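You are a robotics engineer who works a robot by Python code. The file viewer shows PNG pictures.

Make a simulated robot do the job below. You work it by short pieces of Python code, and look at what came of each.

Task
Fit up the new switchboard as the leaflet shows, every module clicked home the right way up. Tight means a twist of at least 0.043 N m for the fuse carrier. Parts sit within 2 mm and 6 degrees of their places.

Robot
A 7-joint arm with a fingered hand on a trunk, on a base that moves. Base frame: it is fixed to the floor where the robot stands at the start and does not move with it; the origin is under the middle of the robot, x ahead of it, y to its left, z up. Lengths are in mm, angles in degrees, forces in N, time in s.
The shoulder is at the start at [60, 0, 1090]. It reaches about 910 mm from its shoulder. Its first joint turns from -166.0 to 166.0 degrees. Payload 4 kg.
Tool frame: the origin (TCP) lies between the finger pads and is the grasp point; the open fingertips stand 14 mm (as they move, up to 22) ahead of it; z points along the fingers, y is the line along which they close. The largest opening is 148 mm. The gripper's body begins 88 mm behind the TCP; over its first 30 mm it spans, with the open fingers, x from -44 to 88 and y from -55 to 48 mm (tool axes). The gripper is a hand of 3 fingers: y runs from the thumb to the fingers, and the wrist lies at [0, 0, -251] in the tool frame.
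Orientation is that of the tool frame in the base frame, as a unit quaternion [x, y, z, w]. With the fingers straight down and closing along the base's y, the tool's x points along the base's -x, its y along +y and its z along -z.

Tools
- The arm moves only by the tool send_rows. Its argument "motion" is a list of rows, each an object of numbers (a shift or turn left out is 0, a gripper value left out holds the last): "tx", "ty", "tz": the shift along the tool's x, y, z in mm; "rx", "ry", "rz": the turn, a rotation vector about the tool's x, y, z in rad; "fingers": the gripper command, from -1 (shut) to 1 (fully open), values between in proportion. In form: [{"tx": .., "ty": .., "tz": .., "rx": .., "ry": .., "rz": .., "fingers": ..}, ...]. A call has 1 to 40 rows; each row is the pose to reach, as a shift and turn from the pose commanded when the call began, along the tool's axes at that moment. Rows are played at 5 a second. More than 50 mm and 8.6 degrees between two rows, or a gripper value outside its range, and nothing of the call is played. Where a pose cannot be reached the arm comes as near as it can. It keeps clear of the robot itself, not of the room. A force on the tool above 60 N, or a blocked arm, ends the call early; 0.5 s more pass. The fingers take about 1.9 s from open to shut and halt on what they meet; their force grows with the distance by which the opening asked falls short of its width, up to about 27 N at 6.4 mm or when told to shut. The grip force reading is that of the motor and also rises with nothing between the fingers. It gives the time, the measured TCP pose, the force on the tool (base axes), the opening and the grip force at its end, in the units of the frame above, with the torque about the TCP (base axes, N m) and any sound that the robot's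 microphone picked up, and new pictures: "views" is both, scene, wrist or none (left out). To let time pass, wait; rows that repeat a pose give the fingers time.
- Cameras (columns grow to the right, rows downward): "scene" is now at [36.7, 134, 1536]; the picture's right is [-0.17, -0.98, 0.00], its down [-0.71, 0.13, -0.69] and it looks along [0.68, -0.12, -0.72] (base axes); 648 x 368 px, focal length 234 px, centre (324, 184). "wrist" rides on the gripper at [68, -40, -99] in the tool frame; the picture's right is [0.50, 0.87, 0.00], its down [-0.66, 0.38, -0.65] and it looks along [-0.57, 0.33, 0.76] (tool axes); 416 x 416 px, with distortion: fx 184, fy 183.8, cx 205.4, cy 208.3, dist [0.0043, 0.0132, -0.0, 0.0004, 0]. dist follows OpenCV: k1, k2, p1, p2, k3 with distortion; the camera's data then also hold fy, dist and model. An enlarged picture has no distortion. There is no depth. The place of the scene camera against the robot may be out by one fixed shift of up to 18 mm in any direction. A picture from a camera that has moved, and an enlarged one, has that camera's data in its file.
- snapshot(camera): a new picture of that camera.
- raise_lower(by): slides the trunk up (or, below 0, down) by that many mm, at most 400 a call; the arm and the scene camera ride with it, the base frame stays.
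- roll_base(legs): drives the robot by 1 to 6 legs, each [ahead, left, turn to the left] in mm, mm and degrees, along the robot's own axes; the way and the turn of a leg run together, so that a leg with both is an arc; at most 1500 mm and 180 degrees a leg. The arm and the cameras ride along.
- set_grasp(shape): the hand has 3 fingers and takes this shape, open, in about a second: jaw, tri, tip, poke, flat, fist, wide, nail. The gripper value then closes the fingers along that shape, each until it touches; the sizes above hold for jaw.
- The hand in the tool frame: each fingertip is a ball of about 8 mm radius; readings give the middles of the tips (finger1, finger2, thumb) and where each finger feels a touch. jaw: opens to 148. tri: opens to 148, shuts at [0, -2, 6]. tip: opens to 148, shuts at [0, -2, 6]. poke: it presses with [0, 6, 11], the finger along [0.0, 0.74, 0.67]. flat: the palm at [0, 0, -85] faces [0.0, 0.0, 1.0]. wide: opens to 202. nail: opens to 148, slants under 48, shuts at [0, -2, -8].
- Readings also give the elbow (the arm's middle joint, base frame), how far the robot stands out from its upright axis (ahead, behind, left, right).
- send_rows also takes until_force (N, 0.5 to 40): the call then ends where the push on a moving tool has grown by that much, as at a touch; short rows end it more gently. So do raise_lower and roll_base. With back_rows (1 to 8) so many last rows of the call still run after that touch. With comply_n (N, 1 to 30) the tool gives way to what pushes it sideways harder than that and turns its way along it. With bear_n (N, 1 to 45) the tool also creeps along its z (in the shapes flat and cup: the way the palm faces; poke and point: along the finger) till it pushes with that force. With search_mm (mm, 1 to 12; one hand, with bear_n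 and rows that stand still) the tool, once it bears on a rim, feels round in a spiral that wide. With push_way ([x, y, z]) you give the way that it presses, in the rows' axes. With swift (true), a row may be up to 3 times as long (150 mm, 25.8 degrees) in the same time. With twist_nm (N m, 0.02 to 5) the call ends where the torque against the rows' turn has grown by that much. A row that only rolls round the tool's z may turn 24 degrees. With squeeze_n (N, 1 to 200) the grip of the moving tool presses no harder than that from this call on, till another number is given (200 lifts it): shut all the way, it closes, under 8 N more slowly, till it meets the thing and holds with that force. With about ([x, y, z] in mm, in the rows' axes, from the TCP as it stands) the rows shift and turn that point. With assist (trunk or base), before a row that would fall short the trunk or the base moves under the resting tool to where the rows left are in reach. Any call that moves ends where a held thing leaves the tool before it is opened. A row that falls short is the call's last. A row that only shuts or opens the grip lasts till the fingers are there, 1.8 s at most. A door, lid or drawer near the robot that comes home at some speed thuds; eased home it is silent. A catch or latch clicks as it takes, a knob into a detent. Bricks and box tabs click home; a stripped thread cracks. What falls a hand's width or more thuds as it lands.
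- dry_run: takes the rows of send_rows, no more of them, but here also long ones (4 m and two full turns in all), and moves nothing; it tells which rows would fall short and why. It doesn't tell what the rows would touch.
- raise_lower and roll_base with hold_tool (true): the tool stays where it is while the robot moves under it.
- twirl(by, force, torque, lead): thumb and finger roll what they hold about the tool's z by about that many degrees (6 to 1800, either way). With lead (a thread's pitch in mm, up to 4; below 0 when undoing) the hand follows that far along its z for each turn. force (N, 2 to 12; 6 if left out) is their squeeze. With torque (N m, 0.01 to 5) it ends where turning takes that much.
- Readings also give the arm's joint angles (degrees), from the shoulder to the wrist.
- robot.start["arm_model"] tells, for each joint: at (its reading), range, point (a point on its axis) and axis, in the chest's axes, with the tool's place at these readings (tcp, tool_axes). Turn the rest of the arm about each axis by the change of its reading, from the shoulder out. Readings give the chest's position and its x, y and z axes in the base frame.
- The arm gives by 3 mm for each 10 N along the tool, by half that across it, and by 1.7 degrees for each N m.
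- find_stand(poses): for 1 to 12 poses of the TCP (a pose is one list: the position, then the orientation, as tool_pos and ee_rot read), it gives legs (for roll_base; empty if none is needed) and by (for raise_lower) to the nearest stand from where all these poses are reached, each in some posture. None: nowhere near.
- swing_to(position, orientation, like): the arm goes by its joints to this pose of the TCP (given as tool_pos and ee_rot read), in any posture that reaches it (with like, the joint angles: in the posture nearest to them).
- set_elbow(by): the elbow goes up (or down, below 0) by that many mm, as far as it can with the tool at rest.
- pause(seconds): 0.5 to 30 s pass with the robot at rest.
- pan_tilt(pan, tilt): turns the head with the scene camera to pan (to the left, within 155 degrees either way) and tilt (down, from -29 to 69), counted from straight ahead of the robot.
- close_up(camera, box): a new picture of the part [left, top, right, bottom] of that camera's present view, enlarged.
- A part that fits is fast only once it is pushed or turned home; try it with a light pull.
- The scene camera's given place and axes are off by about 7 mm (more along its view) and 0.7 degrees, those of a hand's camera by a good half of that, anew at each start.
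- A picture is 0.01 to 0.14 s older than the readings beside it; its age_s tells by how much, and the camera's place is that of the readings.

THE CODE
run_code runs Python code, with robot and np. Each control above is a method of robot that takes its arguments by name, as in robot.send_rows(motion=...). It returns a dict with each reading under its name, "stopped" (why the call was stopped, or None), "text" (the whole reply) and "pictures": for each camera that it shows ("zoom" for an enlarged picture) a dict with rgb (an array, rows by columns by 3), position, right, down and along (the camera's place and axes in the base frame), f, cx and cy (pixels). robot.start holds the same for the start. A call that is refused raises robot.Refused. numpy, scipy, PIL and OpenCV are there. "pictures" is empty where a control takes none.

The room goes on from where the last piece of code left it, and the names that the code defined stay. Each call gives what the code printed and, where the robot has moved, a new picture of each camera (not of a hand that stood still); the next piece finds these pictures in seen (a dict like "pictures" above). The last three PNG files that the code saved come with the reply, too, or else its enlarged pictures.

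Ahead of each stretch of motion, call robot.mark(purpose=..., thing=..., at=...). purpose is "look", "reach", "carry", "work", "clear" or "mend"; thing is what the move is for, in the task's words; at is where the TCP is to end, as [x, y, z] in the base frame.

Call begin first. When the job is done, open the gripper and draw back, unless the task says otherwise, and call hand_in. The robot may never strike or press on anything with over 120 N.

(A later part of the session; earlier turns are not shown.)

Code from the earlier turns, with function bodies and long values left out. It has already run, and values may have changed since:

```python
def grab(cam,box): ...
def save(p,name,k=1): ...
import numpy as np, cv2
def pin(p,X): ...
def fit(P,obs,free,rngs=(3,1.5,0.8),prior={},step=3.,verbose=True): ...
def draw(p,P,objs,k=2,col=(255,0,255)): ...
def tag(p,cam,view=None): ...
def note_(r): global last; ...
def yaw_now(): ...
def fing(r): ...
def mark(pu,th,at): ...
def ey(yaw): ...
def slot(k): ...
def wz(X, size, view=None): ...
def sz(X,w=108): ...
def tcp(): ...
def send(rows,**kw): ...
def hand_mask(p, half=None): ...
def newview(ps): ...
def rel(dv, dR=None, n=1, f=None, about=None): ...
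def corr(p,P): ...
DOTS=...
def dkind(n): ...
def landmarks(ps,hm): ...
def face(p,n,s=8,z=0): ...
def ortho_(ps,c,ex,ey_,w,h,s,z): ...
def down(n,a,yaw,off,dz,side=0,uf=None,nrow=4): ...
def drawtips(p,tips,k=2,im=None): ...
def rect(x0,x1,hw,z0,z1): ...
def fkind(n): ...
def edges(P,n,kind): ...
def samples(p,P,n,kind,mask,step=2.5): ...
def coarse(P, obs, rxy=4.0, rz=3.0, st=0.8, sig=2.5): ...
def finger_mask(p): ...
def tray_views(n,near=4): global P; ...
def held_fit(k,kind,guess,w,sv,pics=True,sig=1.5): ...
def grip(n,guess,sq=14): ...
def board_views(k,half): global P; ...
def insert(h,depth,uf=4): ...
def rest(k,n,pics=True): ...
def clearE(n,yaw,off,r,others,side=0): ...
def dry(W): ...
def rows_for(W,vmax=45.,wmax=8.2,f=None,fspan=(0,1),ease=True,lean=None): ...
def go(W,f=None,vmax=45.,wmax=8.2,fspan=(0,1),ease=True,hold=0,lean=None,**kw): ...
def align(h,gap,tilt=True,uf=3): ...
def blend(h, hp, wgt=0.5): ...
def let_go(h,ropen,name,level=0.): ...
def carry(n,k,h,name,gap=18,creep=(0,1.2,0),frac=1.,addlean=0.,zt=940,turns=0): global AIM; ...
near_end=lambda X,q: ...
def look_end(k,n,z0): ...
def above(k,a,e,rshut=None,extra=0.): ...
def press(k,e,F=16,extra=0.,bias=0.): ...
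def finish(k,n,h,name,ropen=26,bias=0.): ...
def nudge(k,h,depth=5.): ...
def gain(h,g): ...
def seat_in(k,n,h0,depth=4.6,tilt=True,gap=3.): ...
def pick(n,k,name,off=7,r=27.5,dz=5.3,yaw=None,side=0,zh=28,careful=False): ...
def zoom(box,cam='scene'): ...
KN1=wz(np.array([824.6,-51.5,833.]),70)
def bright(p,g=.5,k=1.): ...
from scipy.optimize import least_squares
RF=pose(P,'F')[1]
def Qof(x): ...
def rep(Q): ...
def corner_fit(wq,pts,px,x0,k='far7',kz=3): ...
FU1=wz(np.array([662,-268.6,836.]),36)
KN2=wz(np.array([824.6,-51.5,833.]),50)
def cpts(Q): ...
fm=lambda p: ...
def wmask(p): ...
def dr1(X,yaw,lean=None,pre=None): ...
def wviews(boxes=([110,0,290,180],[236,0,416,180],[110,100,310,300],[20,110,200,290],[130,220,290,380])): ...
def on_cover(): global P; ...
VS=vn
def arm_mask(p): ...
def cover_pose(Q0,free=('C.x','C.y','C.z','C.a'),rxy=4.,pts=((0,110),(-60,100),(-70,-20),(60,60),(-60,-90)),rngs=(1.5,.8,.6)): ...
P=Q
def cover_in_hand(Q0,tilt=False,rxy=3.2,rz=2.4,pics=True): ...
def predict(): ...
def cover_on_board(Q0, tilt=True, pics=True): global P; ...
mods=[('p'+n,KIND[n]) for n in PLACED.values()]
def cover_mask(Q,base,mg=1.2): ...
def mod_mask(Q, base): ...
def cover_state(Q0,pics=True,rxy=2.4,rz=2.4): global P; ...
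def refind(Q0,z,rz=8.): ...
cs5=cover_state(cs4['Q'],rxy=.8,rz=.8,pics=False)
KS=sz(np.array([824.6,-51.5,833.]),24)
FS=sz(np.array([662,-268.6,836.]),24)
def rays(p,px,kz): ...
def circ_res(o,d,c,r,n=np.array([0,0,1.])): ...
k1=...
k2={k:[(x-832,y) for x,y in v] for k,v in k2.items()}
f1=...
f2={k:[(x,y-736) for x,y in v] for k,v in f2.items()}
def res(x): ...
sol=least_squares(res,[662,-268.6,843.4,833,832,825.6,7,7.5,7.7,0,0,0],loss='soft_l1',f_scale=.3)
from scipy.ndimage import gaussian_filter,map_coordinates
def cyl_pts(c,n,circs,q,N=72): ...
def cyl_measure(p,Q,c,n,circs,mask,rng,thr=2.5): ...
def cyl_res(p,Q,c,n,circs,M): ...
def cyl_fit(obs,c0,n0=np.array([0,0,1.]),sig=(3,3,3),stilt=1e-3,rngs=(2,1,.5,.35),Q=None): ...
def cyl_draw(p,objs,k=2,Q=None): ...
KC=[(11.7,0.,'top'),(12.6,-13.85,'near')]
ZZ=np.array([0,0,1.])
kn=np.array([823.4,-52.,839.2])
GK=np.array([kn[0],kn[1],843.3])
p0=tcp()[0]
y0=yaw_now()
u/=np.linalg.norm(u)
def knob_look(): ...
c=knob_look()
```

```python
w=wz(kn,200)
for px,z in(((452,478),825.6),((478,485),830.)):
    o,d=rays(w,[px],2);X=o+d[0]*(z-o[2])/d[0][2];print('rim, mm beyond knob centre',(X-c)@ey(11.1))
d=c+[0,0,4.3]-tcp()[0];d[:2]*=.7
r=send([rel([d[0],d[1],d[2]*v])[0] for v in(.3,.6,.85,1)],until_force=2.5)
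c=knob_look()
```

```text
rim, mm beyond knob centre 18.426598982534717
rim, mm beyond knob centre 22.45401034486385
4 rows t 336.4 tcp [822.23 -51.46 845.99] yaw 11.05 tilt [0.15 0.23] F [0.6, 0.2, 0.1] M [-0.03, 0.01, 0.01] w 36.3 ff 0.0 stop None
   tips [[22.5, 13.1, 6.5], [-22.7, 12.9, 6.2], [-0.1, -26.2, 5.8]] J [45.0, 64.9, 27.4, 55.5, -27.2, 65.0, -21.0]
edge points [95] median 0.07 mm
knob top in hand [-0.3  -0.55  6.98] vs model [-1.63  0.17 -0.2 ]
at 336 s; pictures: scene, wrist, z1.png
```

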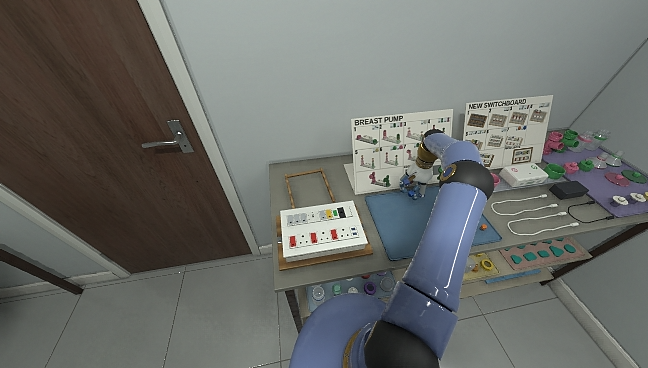

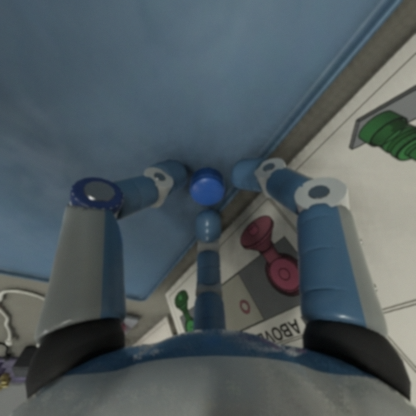

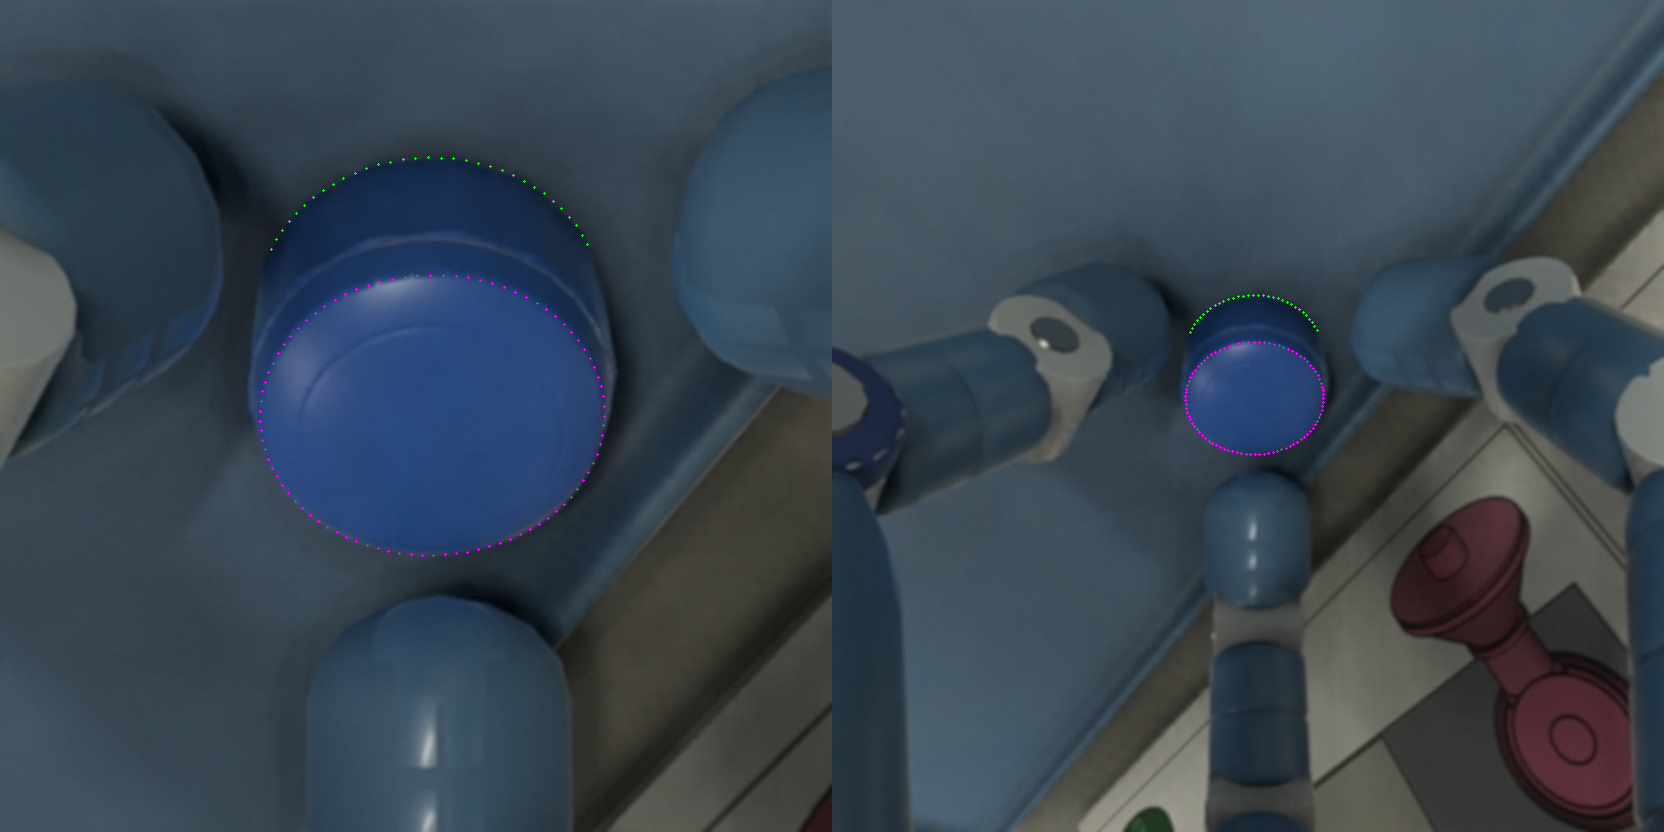

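```python
rows=rel([-.3,0,-2.7],f=fing(23.5));rows.append(dict(rows[-1],fingers=-1))
r=send(rows,squeeze_n=10)
c=knob_look()
```

```text
2 rows t 337.8 tcp [822.55 -53.16 843.17] yaw 10.98 tilt [0.14 0.15] F [-0.2, 0.9, -0.1] M [0.0, -0.01, 0.0] w 20.8 ff 10.0 stop None
   tips [[14.9, 8.2, 5.7], [-16.4, 9.2, 5.6], [-0.3, -17.2, 4.8]] J [45.2, 65.0, 27.3, 55.7, -27.2, 64.7, -21.1]
   touch: [[9.9, 6.0, 7.4], [-10.0, 6.2, 6.5], [-0.3, -11.6, 7.1]]
edge points [54] median 0.06 mm
knob top in hand [0.38 0.13 4.67] vs model [-0.79 -0.74 -0.7 ]
at 338 s; pictures: scene, wrist, z1.png
```

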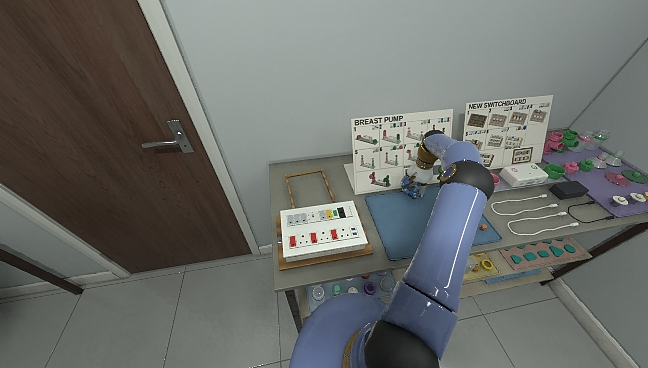

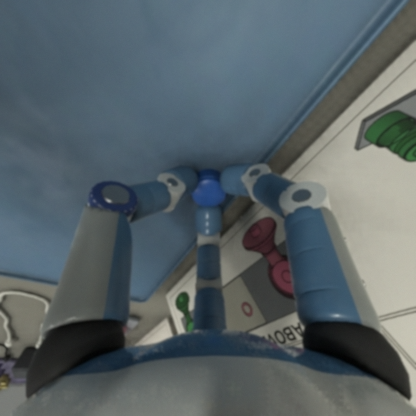

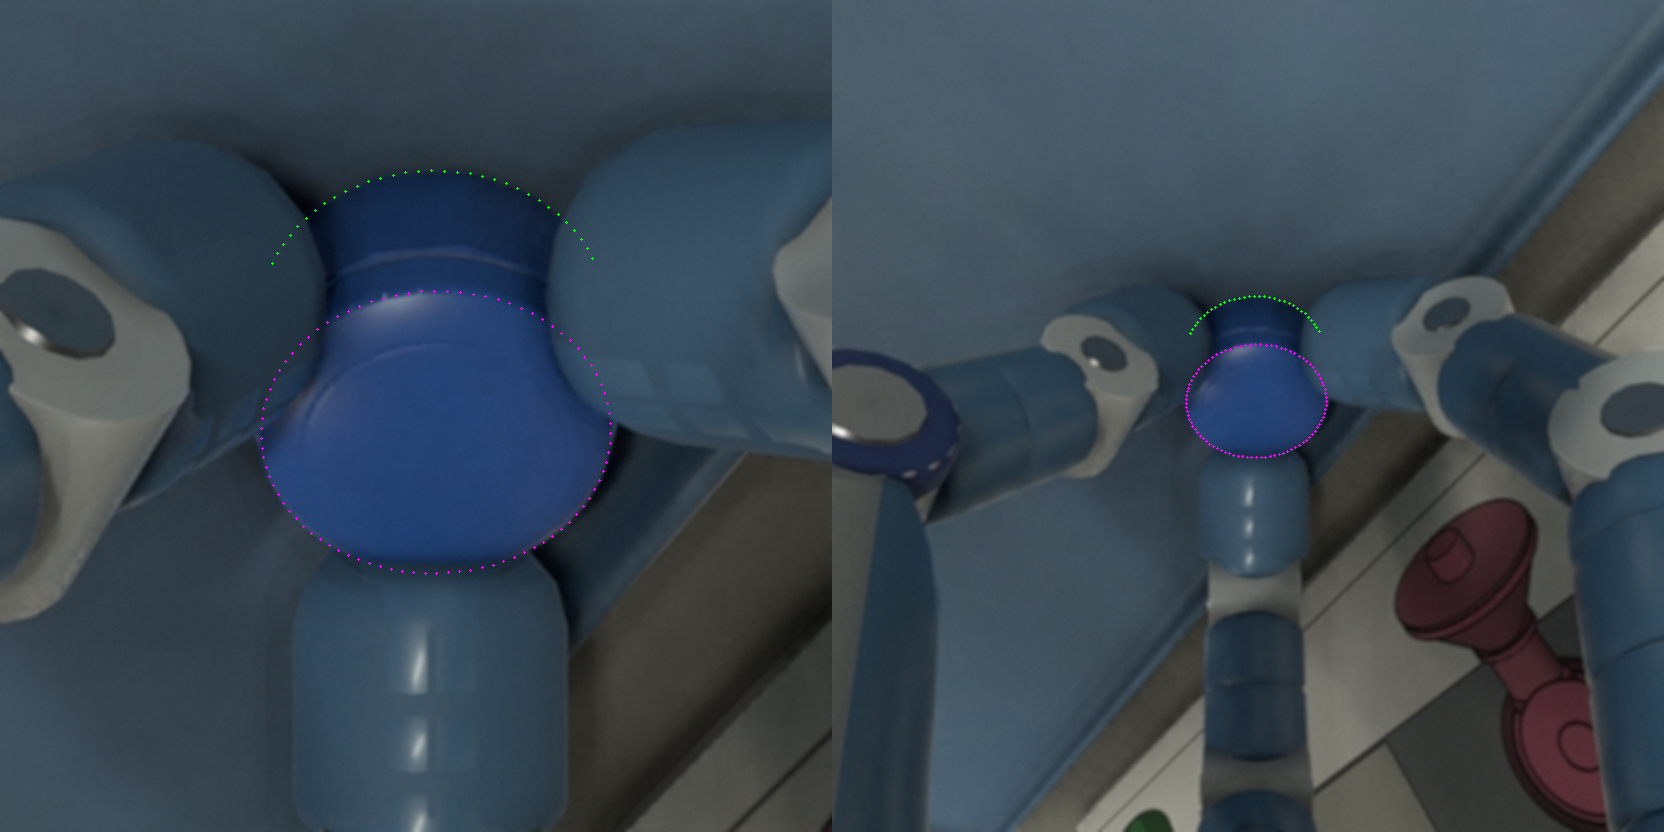

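```python
SP=slot('far3')+[0,0,10.45]
mark('carry','dimmer knob',SP+[0,0,19])
KH=tcp()[1].T@(c-tcp()[0])
r=send([rel([0,0,z])[0] for z in(4,12)])
kn=tcp()[0]+tcp()[1]@KH;c=knob_look()
```

```text
2 rows t 338.7 tcp [822.16 -53.85 855.02] yaw 11.02 tilt [0.06 0.14] F [-0.2, -0.2, -0.9] M [-0.01, 0.0, -0.04] w 20.7 ff 9.8 stop None
   tips [[14.5, 8.4, 4.9], [-16.4, 9.2, 5.6], [0.5, -16.8, 6.3]] J [45.2, 64.0, 27.5, 55.6, -26.8, 65.7, -21.3]
   touch: [[10.0, 7.1, 6.4], [-10.9, 6.8, 6.7], [-1.1, -12.1, 6.8]]
edge points [48] median 0.06 mm
knob top in hand [0.18 0.27 4.95] vs model [ 0.18 -0.17 -0.27]
at 339 s; pictures: scene, wrist, z1.png
```

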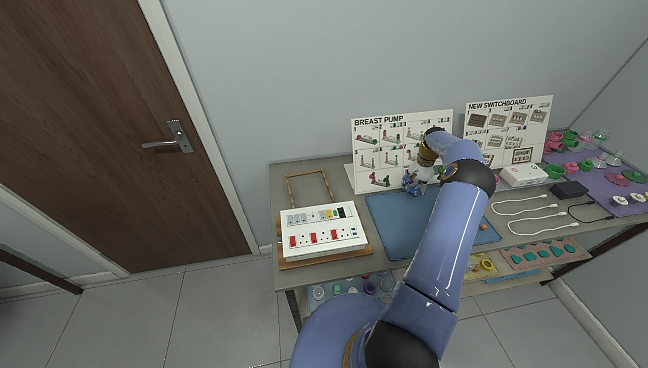

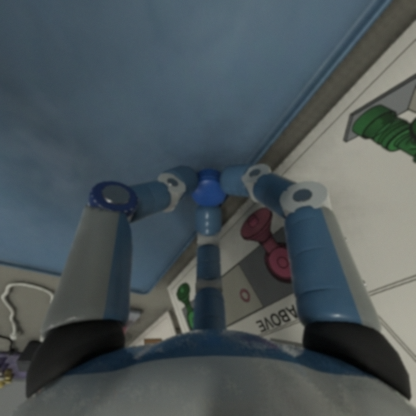

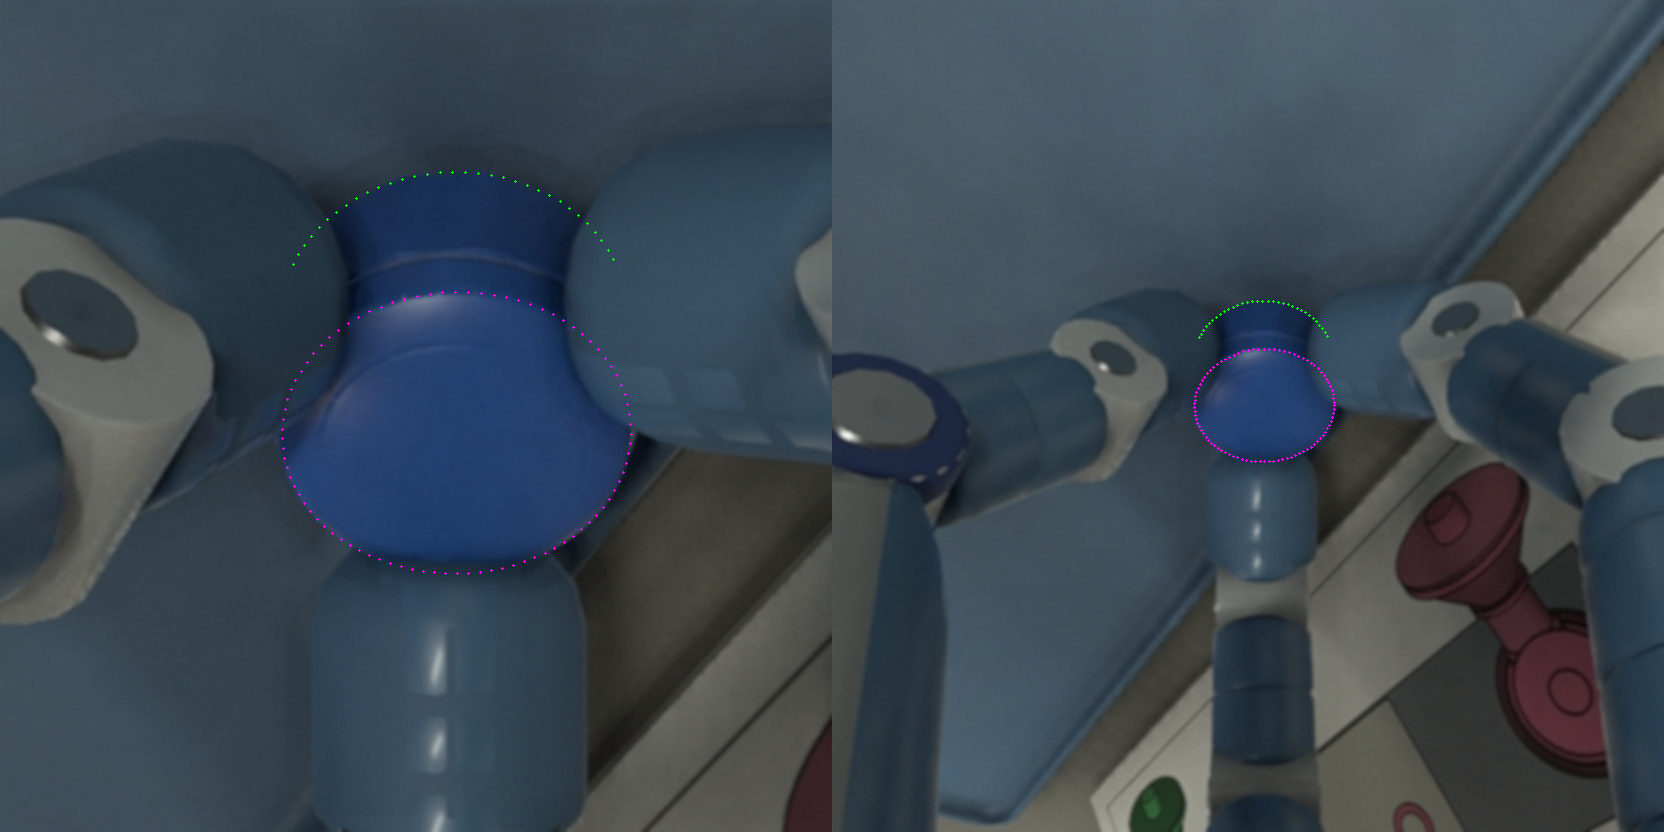

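```python
KH=tcp()[1].T@(c-tcp()[0])
SS=sz(SP+[0,0,5],24);SS['view']=VS
SC=[(2.75,0.,'top'),(3.,-9.5,'near')]
p0=tcp()[0];y0=yaw_now();T=SP+[0,0,9.5+24+18.7];u=T-p0;u[2]=0;u/=np.linalg.norm(u);yk=-56.
r=go([[*(p0+u*8)[:2],p0[2]+30,y0],[*(p0+u*80)[:2],932,y0-14],[*(T-u*40)[:2],936,yk+5],[*T,yk]])
def board_offset(pics=False):
    global P
    wv,vw=wviews(([30,0,200,170],[120,10,290,180],[216,0,386,170],[110,170,310,340],[120,100,290,270]))
    hm=hand_mask(wv[0],HALF);ow=landmarks(wv,cover_mask(P,hm))
    d0=-coarse(P,ow,3.2,2.4,.8)
    for kk,v in zip(vw,d0): P[kk]=float(v)
    P=fit(P,ow,vw,rngs=(1.,.6,.45),step=3,prior={k:(0,1.5) for k in vw});off=np.array([P[k] for k in vw]);print('view offset',off)
    if pics: save(np.hstack([draw(w,P,mods) for w in wv[1:3]]),'z3.png')
    return wv,off
HALF=(13,-13,13)
wv,off=board_offset(True)
ws_=wz(SP+[0,0,6],40);ws_['view']=wv[0]['view'];ws_['tcp']=tcp();ws_['tips']=last['fingertips']
sp,n=cyl_fit([(SS,SC,None),(ws_,SC,None)],SP+[0,0,9.5],sig=(1,1,1),rngs=(.8,.5,.3));print('spindle top - model',RF.T@(sp-SP))
save(np.hstack([cyl_draw(ws_,[(sp,n,SC)]),np.pad(cyl_draw(SS,[(sp,n,SC)])[:,300:1000],((0,96),(0,0),(0,0)))]),'z1.png')
```

```text
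12 rows t 341.6 tcp [671.84 342.65 932.53] yaw -56.35 tilt [ 0.05 -0.21] F [0.8, 0.2, -0.2] M [-0.02, 0.0, 0.02] w 20.7 ff 9.8 stop None
   tips [[14.5, 8.4, 4.9], [-15.3, 8.4, 5.5], [-0.2, -17.0, 5.4]] J [4.5, 28.4, 18.8, 105.1, -12.1, 48.5, 86.9]
   touch: [[10.8, 7.0, 6.8], [-11.4, 7.0, 6.6], [0.6, -12.1, 6.8]]
n 336 median |r| mm 0.101 share<0.4 0.82
view offset [-0.07  2.04  1.31]
edge points [100, 36] median 0.17 mm
spindle top - model [ 0.31 -0.15  9.13]
at 342 s; pictures: scene, wrist, z3.png, z1.png
```

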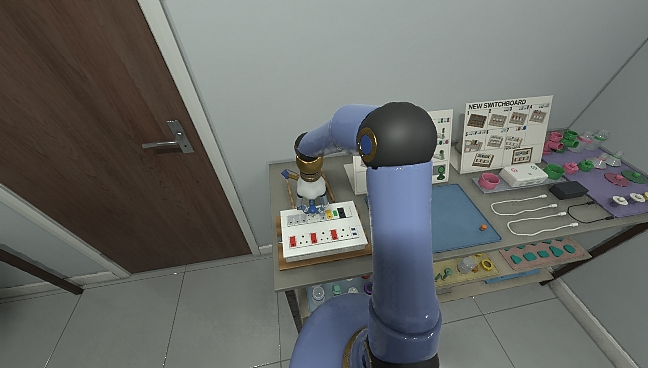

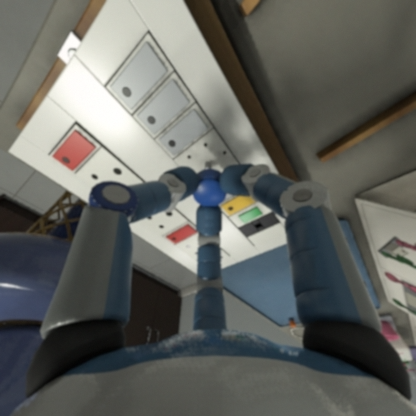

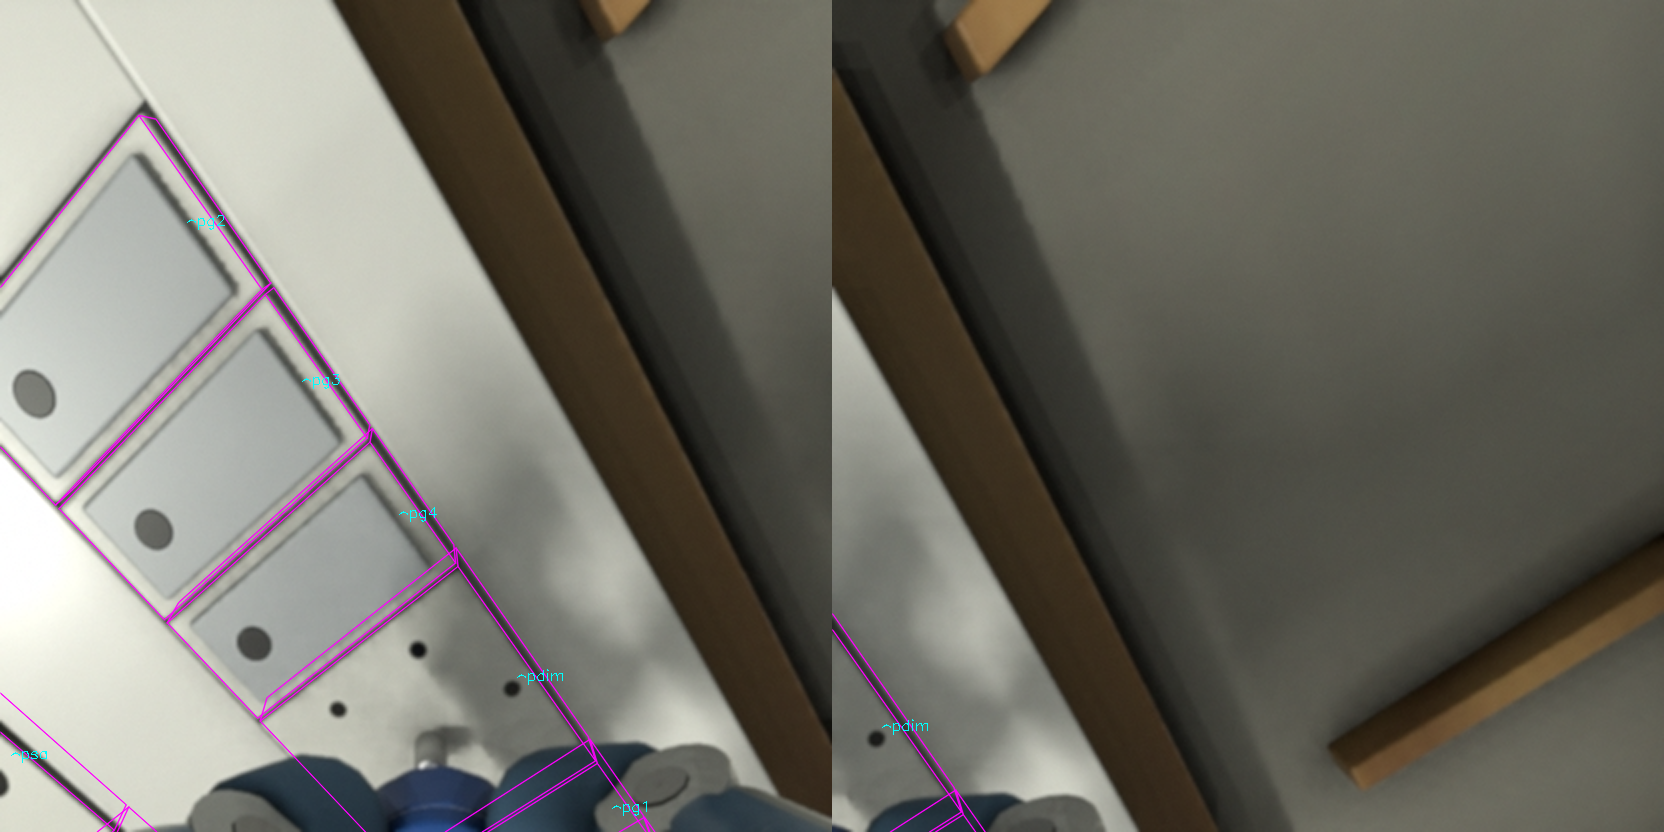

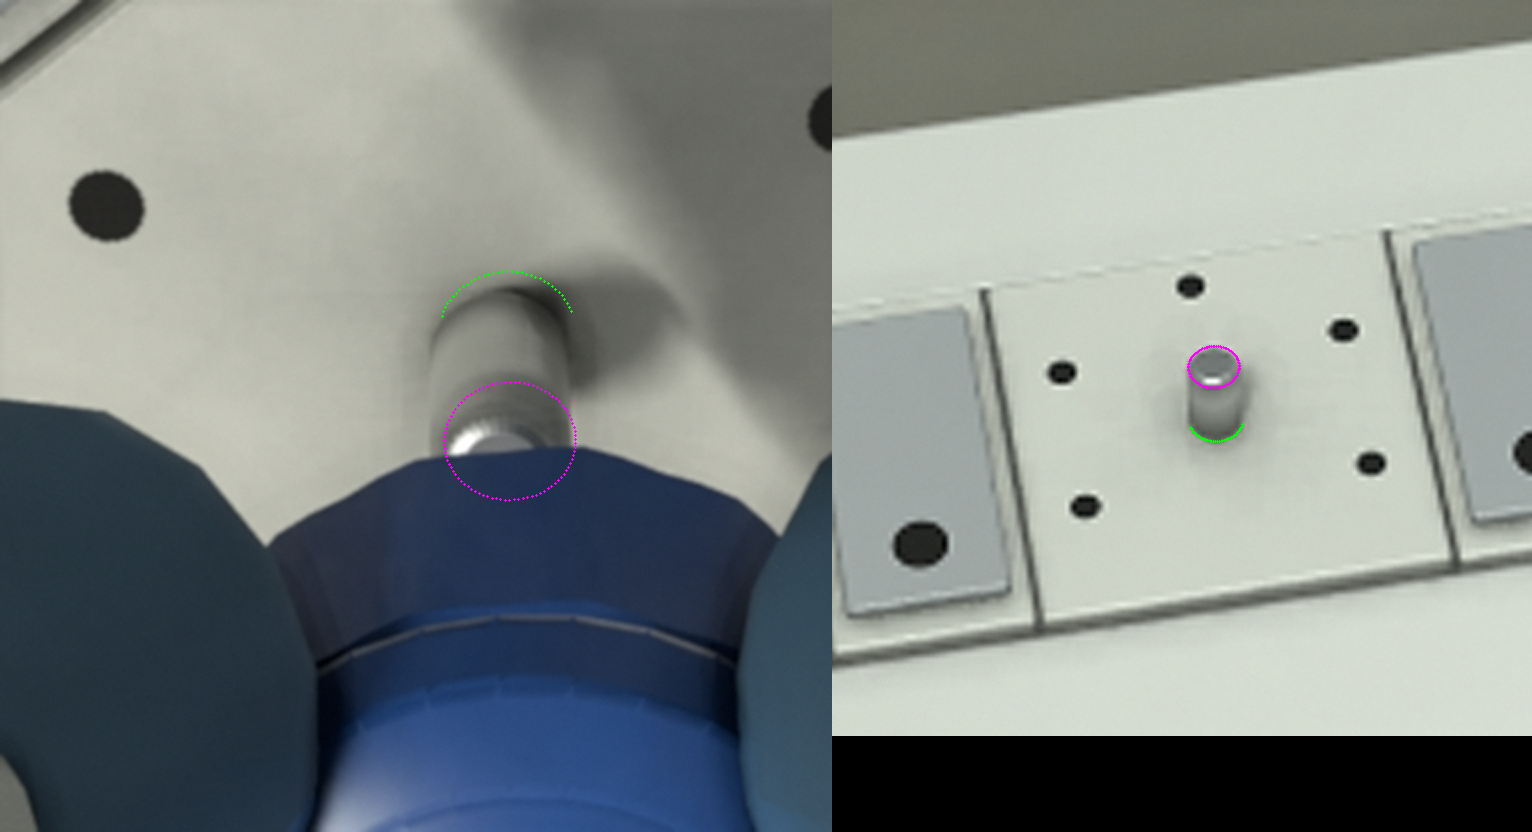

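```python
print(DOTS)
def local_views(names,X,size=150,rxy=3.2):
    global P
    w=wz(X,size);w2=tag(grab('wrist',[120,10,290,180]),'wr');vw=newview([w,w2])
    s_=sz(X,40);vs=newview([s_])
    for i,k in enumerate(vs): P[k]=P[f'{VS}.t{i}']
    hm=cover_mask(P,hand_mask(w,HALF));ow=landmarks([w,w2],hm);d0=-coarse(P,ow,rxy,2.4,.8)
    for kk,v in zip(vw,d0): P[kk]=float(v)
    P=fit(P,ow,vw,rngs=(1.,.6),step=3,prior={k:(0,1.5) for k in vw},verbose=False);o1=np.array([P[k] for k in vw])
    fm=finger_mask(w);od=[(p,'p'+n,dkind(n),hand_mask(w,HALF)) for p in(w,w2) for n in names]
    P=fit(P,od,vw,rngs=(1.2,.8),prior={k:(P[k],1.) for k in vw});o2=np.array([P[k] for k in vw])
    P=fit(P,[(s_,'p'+n,dkind(n),hand_mask(s_,HALF)) for n in names],vs,rngs=(1.2,.8),prior={k:(P[k],.4) for k in vs})
    print('offset edges',o1,'dots',o2,'scene',np.array([P[k] for k in vs]));return w,s_,o2
def knob_state(pics=True):
    w,s_,off=local_views(['dim','g4','g3','g1'],SP+[0,0,5])
    a_=tcp()[0]+off;R_=tcp()[1];c0=a_+R_@KH
    wk=wz(c0-[0,0,5],80);wk.update(view=w['view'],tcp=tcp(),tips=last['fingertips'])
    sk=sz(c0-[0,0,5],24);sk.update(view=s_['view'],tcp=tcp(),tips=last['fingertips'])
    c,n=cyl_fit([(wk,KC,finger_mask(wk)),(sk,KC,finger_mask(sk))],c0,-R_[:,2],sig=(1,1,1),stilt=2.,rngs=(1.2,.7,.4))
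    b=c-n*13.85;print('knob bottom - spindle foot (up,left,z)',RF.T@(b-SP),'tilt',np.degrees(RF.T@n)[:2],'top in hand',R_.T@(c-a_))
    if pics:
        ob=[(c,n,KC),(SP+[0,0,10.],ZZ,[(3.,0,'top'),(3.,-10,'near')])]
        save(np.hstack([cyl_draw(wk,ob),np.pad(cyl_draw(sk,ob)[:,300:1000],((0,96),(0,0),(0,0)))]),'z1.png')
    return dict(c=c,n=n,b=b,a=a_)
ks=knob_state()
```

```text
{'ds': [(12.67, 0, 0.1, 3.3), (-9.62, -9.52, 0.1, 2.5), (-9.62, 9.52, 0.1, 2.5)], 'dd': [(18.4, 0, 0.1, 1.3), (9.1, 15.6, 0.1, 1.3), (9.1, -15.6, 0.1, 1.3), (-8.6, 15.6, 0.1, 1.3), (-8.6, -15.6, 0.1, 1.3)], 'dr': [(-12, 0, 2.2, 2.4)]}
n 100 median |r| mm 0.205 share<0.4 0.9
n 60 median |r| mm 0.072 share<0.4 1.0
offset edges [-0.    2.09  1.35] dots [0.36 2.63 1.51] scene [-0.99 -0.14  0.76]
edge points [46, 19] median 0.10 mm
knob bottom - spindle foot (up,left,z) [ 1.72  1.14 34.87] tilt [-0.17 -0.45] top in hand [-0.28  1.08  6.18]
at 342 s; pictures: z1.png
```

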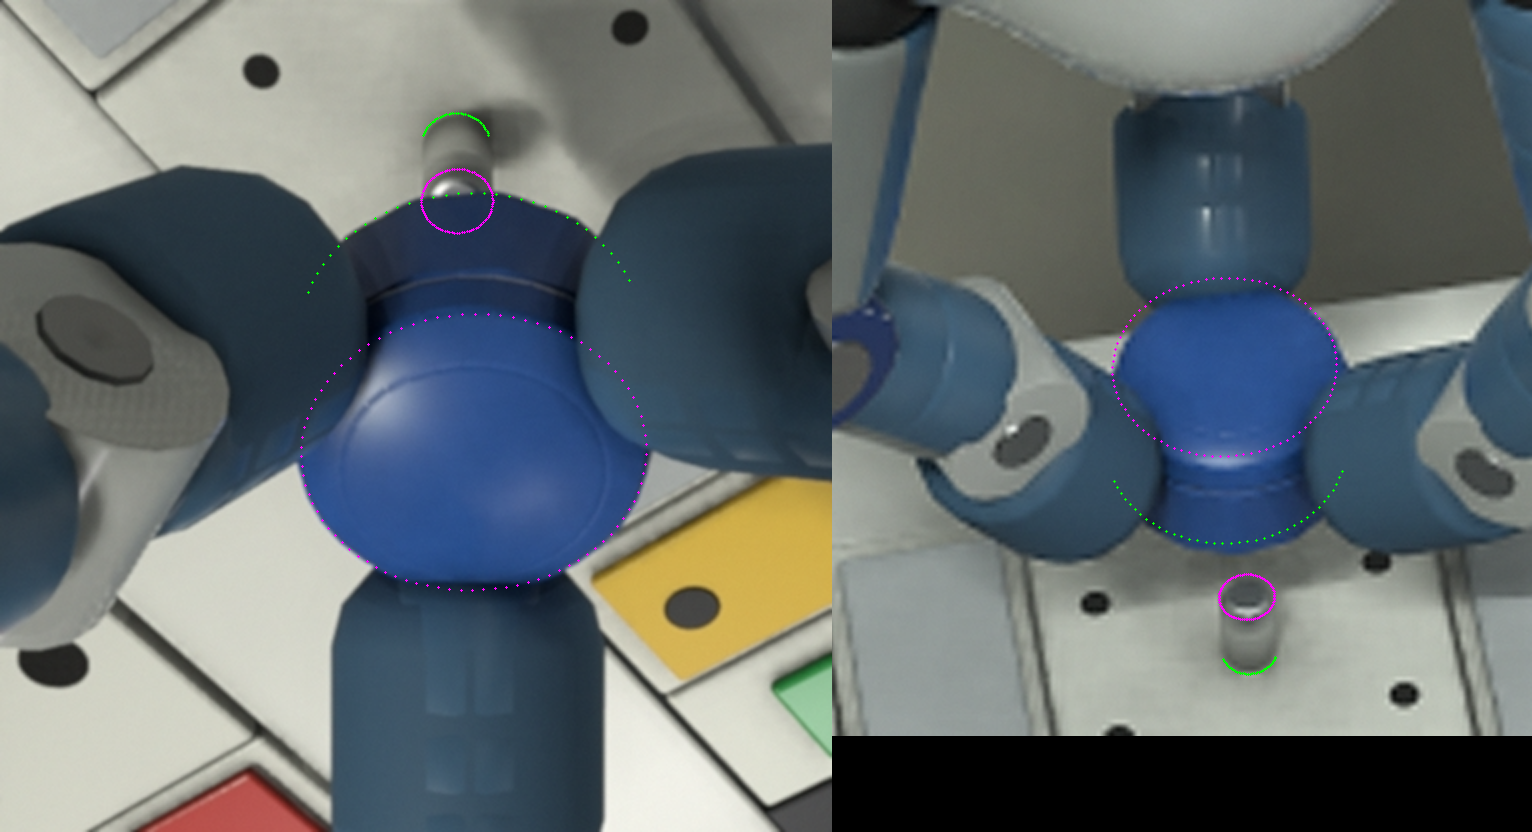

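```python
def near_mask(p,c0,lim=.55):
    # only the arcs that face the camera or its sides, away from the fingers
    fm=finger_mask(p);return fm
def knob_state(pics=True,rngs=(1.6,.9,.45)):
    global KH
    w,s_,off=local_views(['dim','g4','g3','g1'],SP+[0,0,5])
    a_=tcp()[0]+off;R_=tcp()[1];c0=a_+R_@KH
    wk=wz(c0-[0,0,5],80);wk.update(view=w['view'],tcp=tcp(),tips=last['fingertips'])
    sk=sz(c0-[0,0,5],24);sk.update(view=s_['view'],tcp=tcp(),tips=last['fingertips'])
    KS_=[(11.7,0.,'far'),(12.6,-13.85,'near')]
    c,n=cyl_fit([(wk,KC,finger_mask(wk)),(sk,KS_,gap_mask(a_,R_))],c0,-R_[:,2],sig=(2,2,2),stilt=2.,rngs=rngs)
    b=c-n*13.85;KH=R_.T@(c-a_);print('knob bottom - spindle foot (up,left,z)',RF.T@(b-SP),'tilt',np.degrees(RF.T@n)[:2],'top in hand',KH)
    if pics:
        ob=[(c,n,KC),(SP+[0,0,10.],ZZ,[(3.,0,'top'),(3.,-10,'near')])]
        save(np.hstack([cyl_draw(wk,ob),np.pad(cyl_draw(sk,ob)[:,300:1000],((0,96),(0,0),(0,0)))]),'z1.png')
    return dict(c=c,n=n,b=b,a=a_)
def gap_mask(a_,R_,half=32.):
    # keep points whose bearing lies in a gap between two fingers
    def m(X,q):
        v=R_.T@(X-a_);t=np.degrees(np.arctan2(v[1],v[0]));return min(abs((t-g+180)%360-180) for g in(90,-30,210))<half
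    return m
KH=np.array([-.8,1.4,7.])
ks=knob_state()
```

```text
n 100 median |r| mm 0.213 share<0.4 0.9
n 60 median |r| mm 0.072 share<0.4 1.0
offset edges [-0.    2.09  1.34] dots [0.35 2.62 1.5 ] scene [-0.98 -0.14  0.75]
edge points [45, 35] median 0.13 mm
knob bottom - spindle foot (up,left,z) [ 1.31  0.65 33.9 ] tilt [-0.37 -0.21] top in hand [-0.85  1.3   7.14]
at 342 s; pictures: z1.png
```

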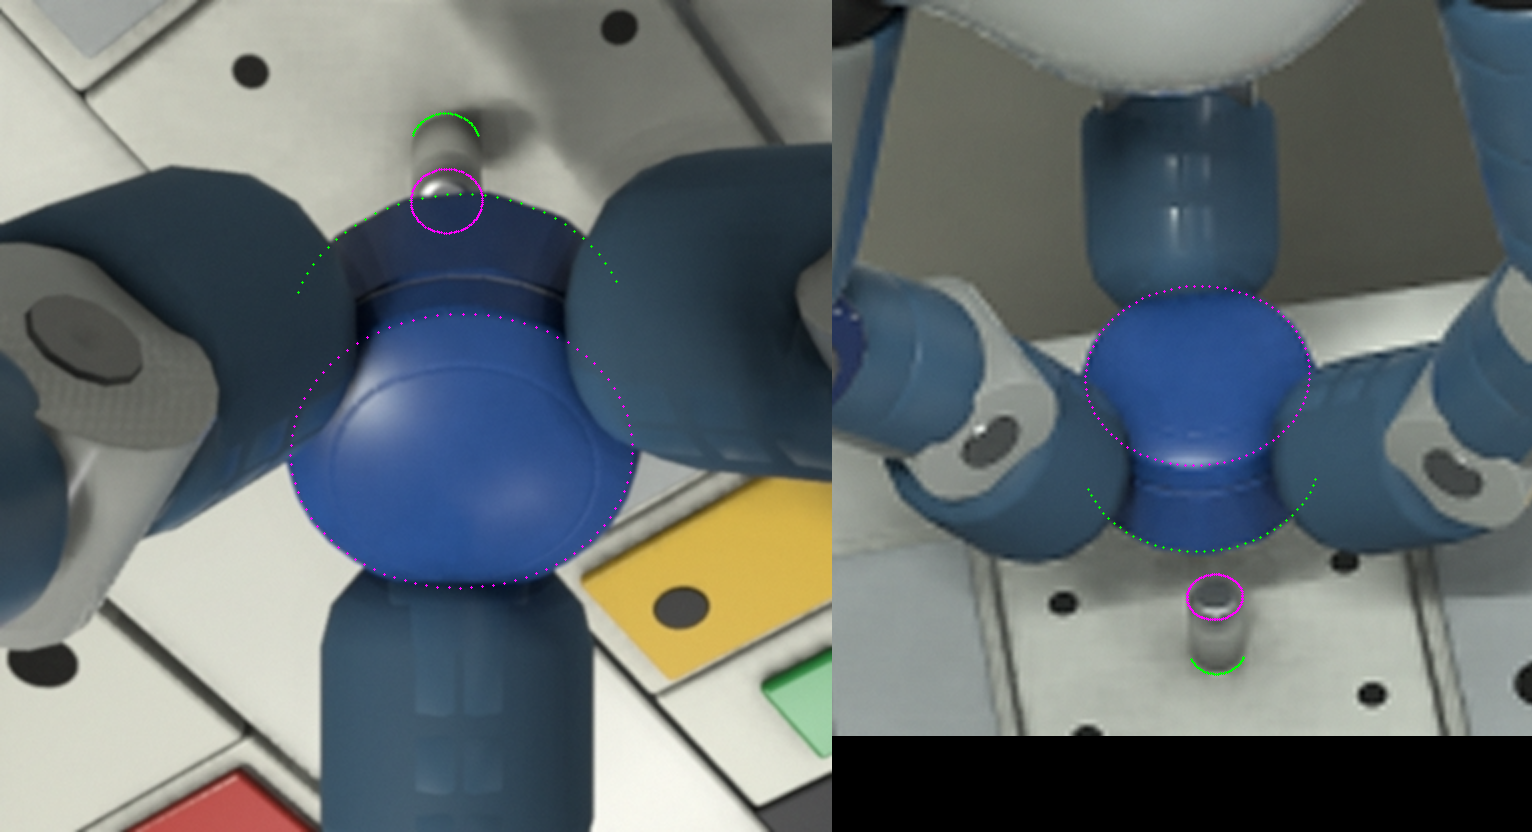

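```python
d=SP+[0,0,12.7]-ks['b'];d[:2]*=.85
r=send([rel([d[0]*u_,d[1]*u_,d[2]*v])[0] for u_,v in((.7,.2),(1,.5),(1,.8),(1,1))],until_force=2.5)
KH=np.array([-.5,.9,6.3]);ks=knob_state()
```

```text
4 rows t 342.9 tcp [672.42 344.06 908.6 ] yaw -56.04 tilt [-0.01 -0.15] F [0.5, 0.6, -0.9] M [0.02, 0.01, 0.01] w 20.7 ff 10.0 stop None
   tips [[14.5, 8.4, 4.9], [-15.3, 8.4, 5.5], [-0.2, -17.0, 5.4]] J [3.6, 30.7, 17.9, 106.2, -13.0, 45.2, 87.7]
   touch: [[11.5, 7.4, 7.5], [-11.2, 7.4, 7.0], [-0.3, -12.4, 7.3]]
n 40 median |r| mm 0.047 share<0.4 1.0
n 40 median |r| mm 0.098 share<0.4 1.0
offset edges [-1.83  1.37  0.98] dots [-1.8   1.48  0.82] scene [-1.26 -0.18  0.92]
edge points [49, 33] median 0.11 mm
knob bottom - spindle foot (up,left,z) [ 0.33  1.65 10.25] tilt [-0.18  0.01] top in hand [-0.16  1.08  6.17]
at 343 s; pictures: scene, wrist, z1.png
```

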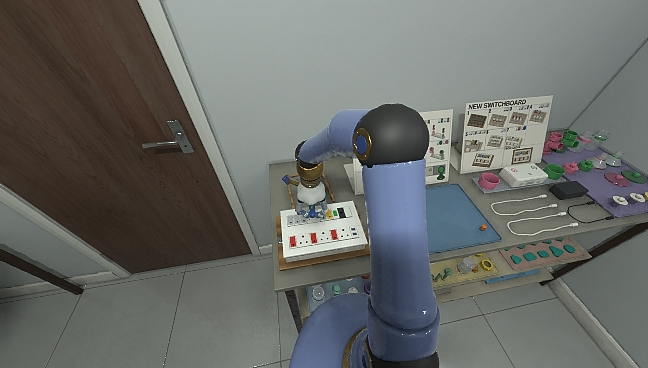

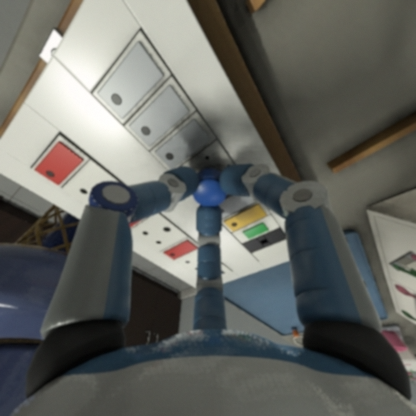

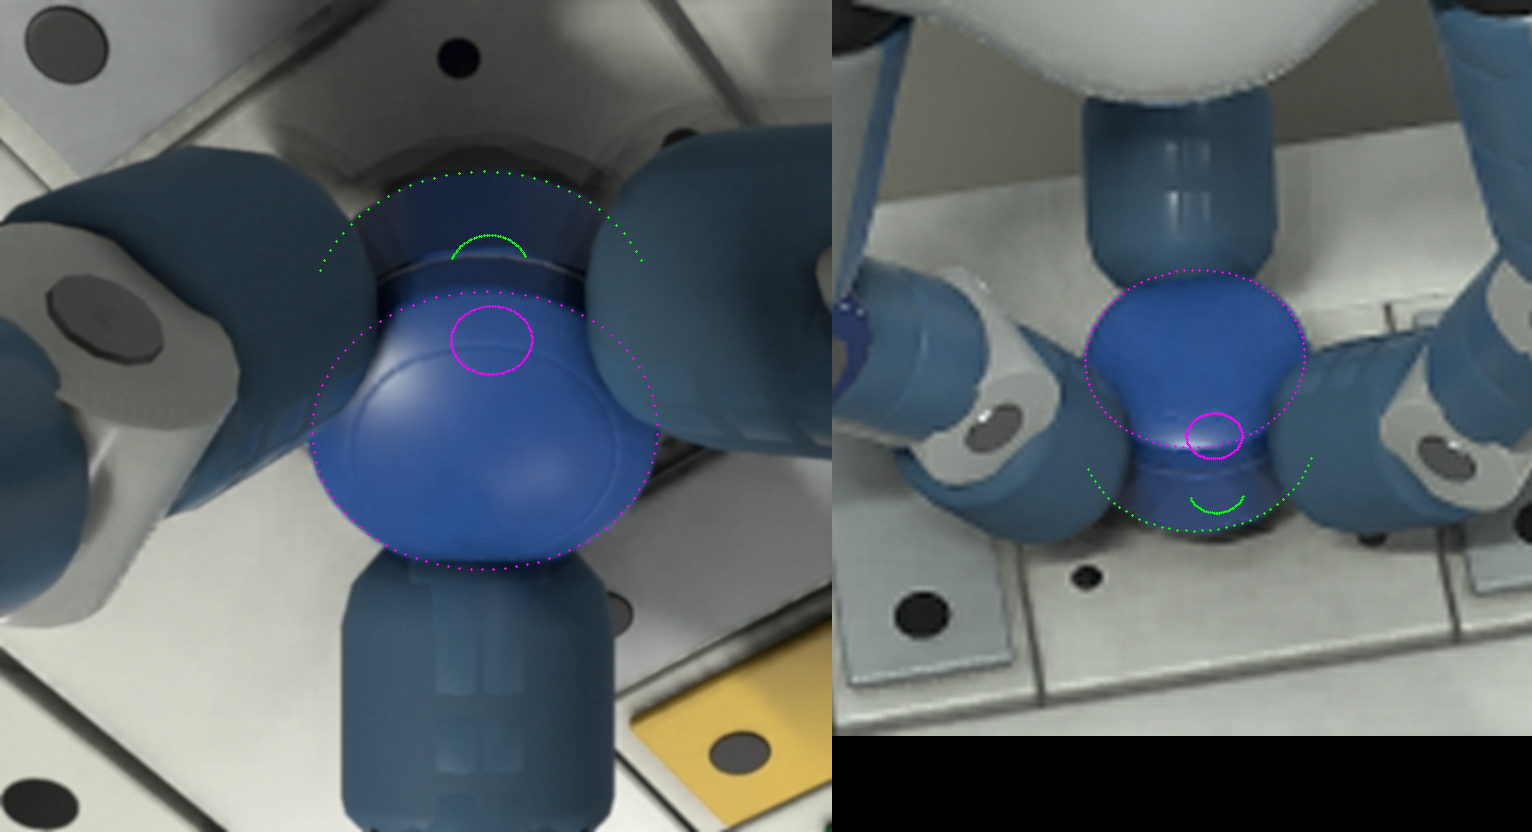

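```python
mark('work','dimmer knob',SP+[0,0,19])
d=SP-ks['b'];d[:2]*=.95
r=send([rel([d[0],d[1],z])[0] for z in(.6,0,-2.5,-5,-7.5,-9.5)],until_force=4)
ks=knob_state()
```

```text
6 rows t 344.5 tcp [670.36 342.36 901.07] yaw -56.08 tilt [ 0.16 -0.06] F [2.8, 1.1, -0.2] M [0.01, -0.02, -0.01] w 20.6 ff 9.7 stop None
   tips [[15.0, 8.9, 6.0], [-15.3, 8.4, 5.5], [0.7, -15.8, 4.9]] J [3.5, 31.4, 17.5, 106.9, -13.3, 43.7, 87.8]
   touch: [[11.0, 7.0, 6.4], [-10.6, 7.1, 6.5], [0.1, -10.8, 7.5]]
n 60 median |r| mm 0.07 share<0.4 1.0
n 30 median |r| mm 0.072 share<0.4 0.67
offset edges [-0.73  1.41 -0.1 ] dots [-0.41  1.72  0.37] scene [-1.23 -0.22  0.64]
edge points [42, 34] median 0.13 mm
knob bottom - spindle foot (up,left,z) [-0.64 -0.12  1.45] tilt [-0.33  0.25] top in hand [-0.38  1.42  7.  ]
at 344 s; pictures: scene, wrist, z1.png
```

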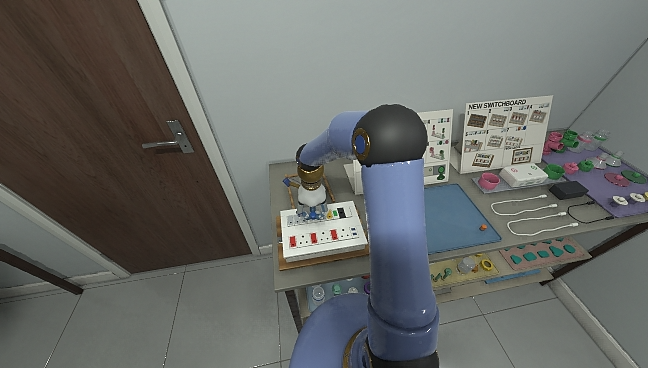

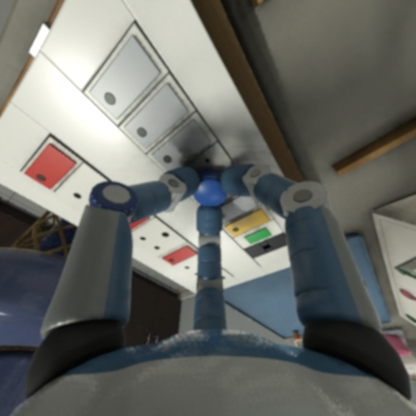

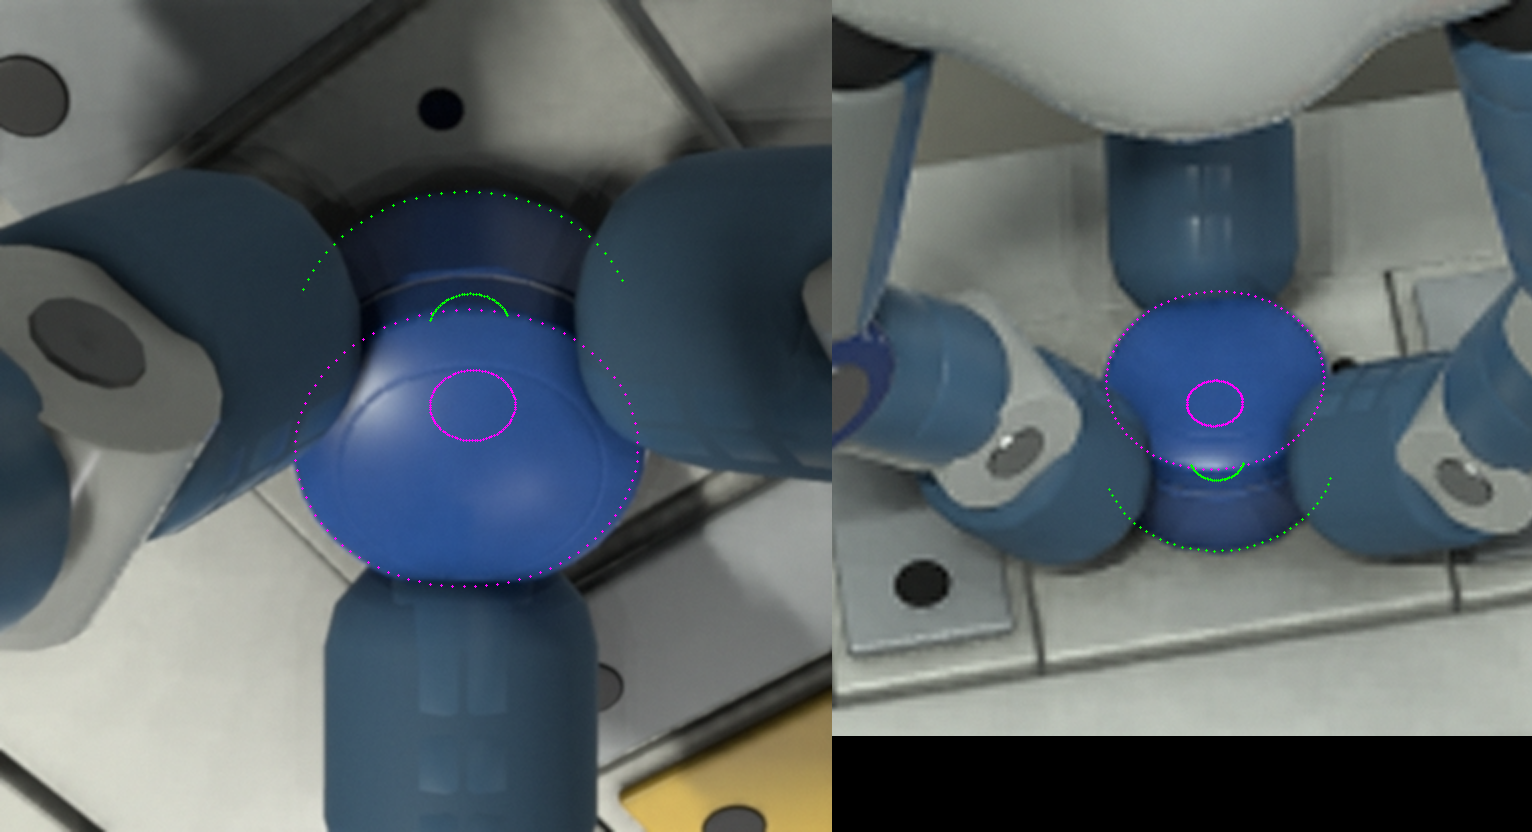

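```python
lat=RF@np.array([.9,.1,0])
r=send([rel(lat+[0,0,-z])[0] for z in(1.5,3,5,7,9,11)],until_force=16)
ks=knob_state()
```

```text
6 rows t 346.2 tcp [671.13 342.68 900.11] yaw -56.13 tilt [ 0.06 -0.12] F [-1.5, -0.7, 5.0] M [0.04, 0.01, 0.0] w 21.7 ff 10.3 stop stopped in row 6: the force on the tool changed by as much as was asked; the commanded pose now lies on the row's line, as far along as the tool got
   tips [[15.0, 9.0, 5.0], [-16.1, 8.7, 5.2], [-0.3, -16.1, 4.8]] J [4.6, 32.1, 19.0, 106.5, -14.6, 43.9, 88.7]
   touch: [[9.5, 7.3, 6.1], [-10.9, 7.6, 6.9], [0.1, -12.2, 6.8]]
   heard: snap
   stopped in row 6: the force on the tool changed by as much as was asked; the commanded pose now lies on the row's line, as far along as the tool got
n 40 median |r| mm 0.053 share<0.4 1.0
n 30 median |r| mm 0.083 share<0.4 0.67
offset edges [-0.47  1.08 -0.51] dots [-0.52  1.16 -0.72] scene [-1.25 -0.13  0.64]
edge points [50, 34] median 0.10 mm
knob bottom - spindle foot (up,left,z) [-0.31 -0.07  1.07] tilt [0.09 1.28] top in hand [-0.29  0.75  5.32]
at 346 s; pictures: scene, wrist, z1.png
```

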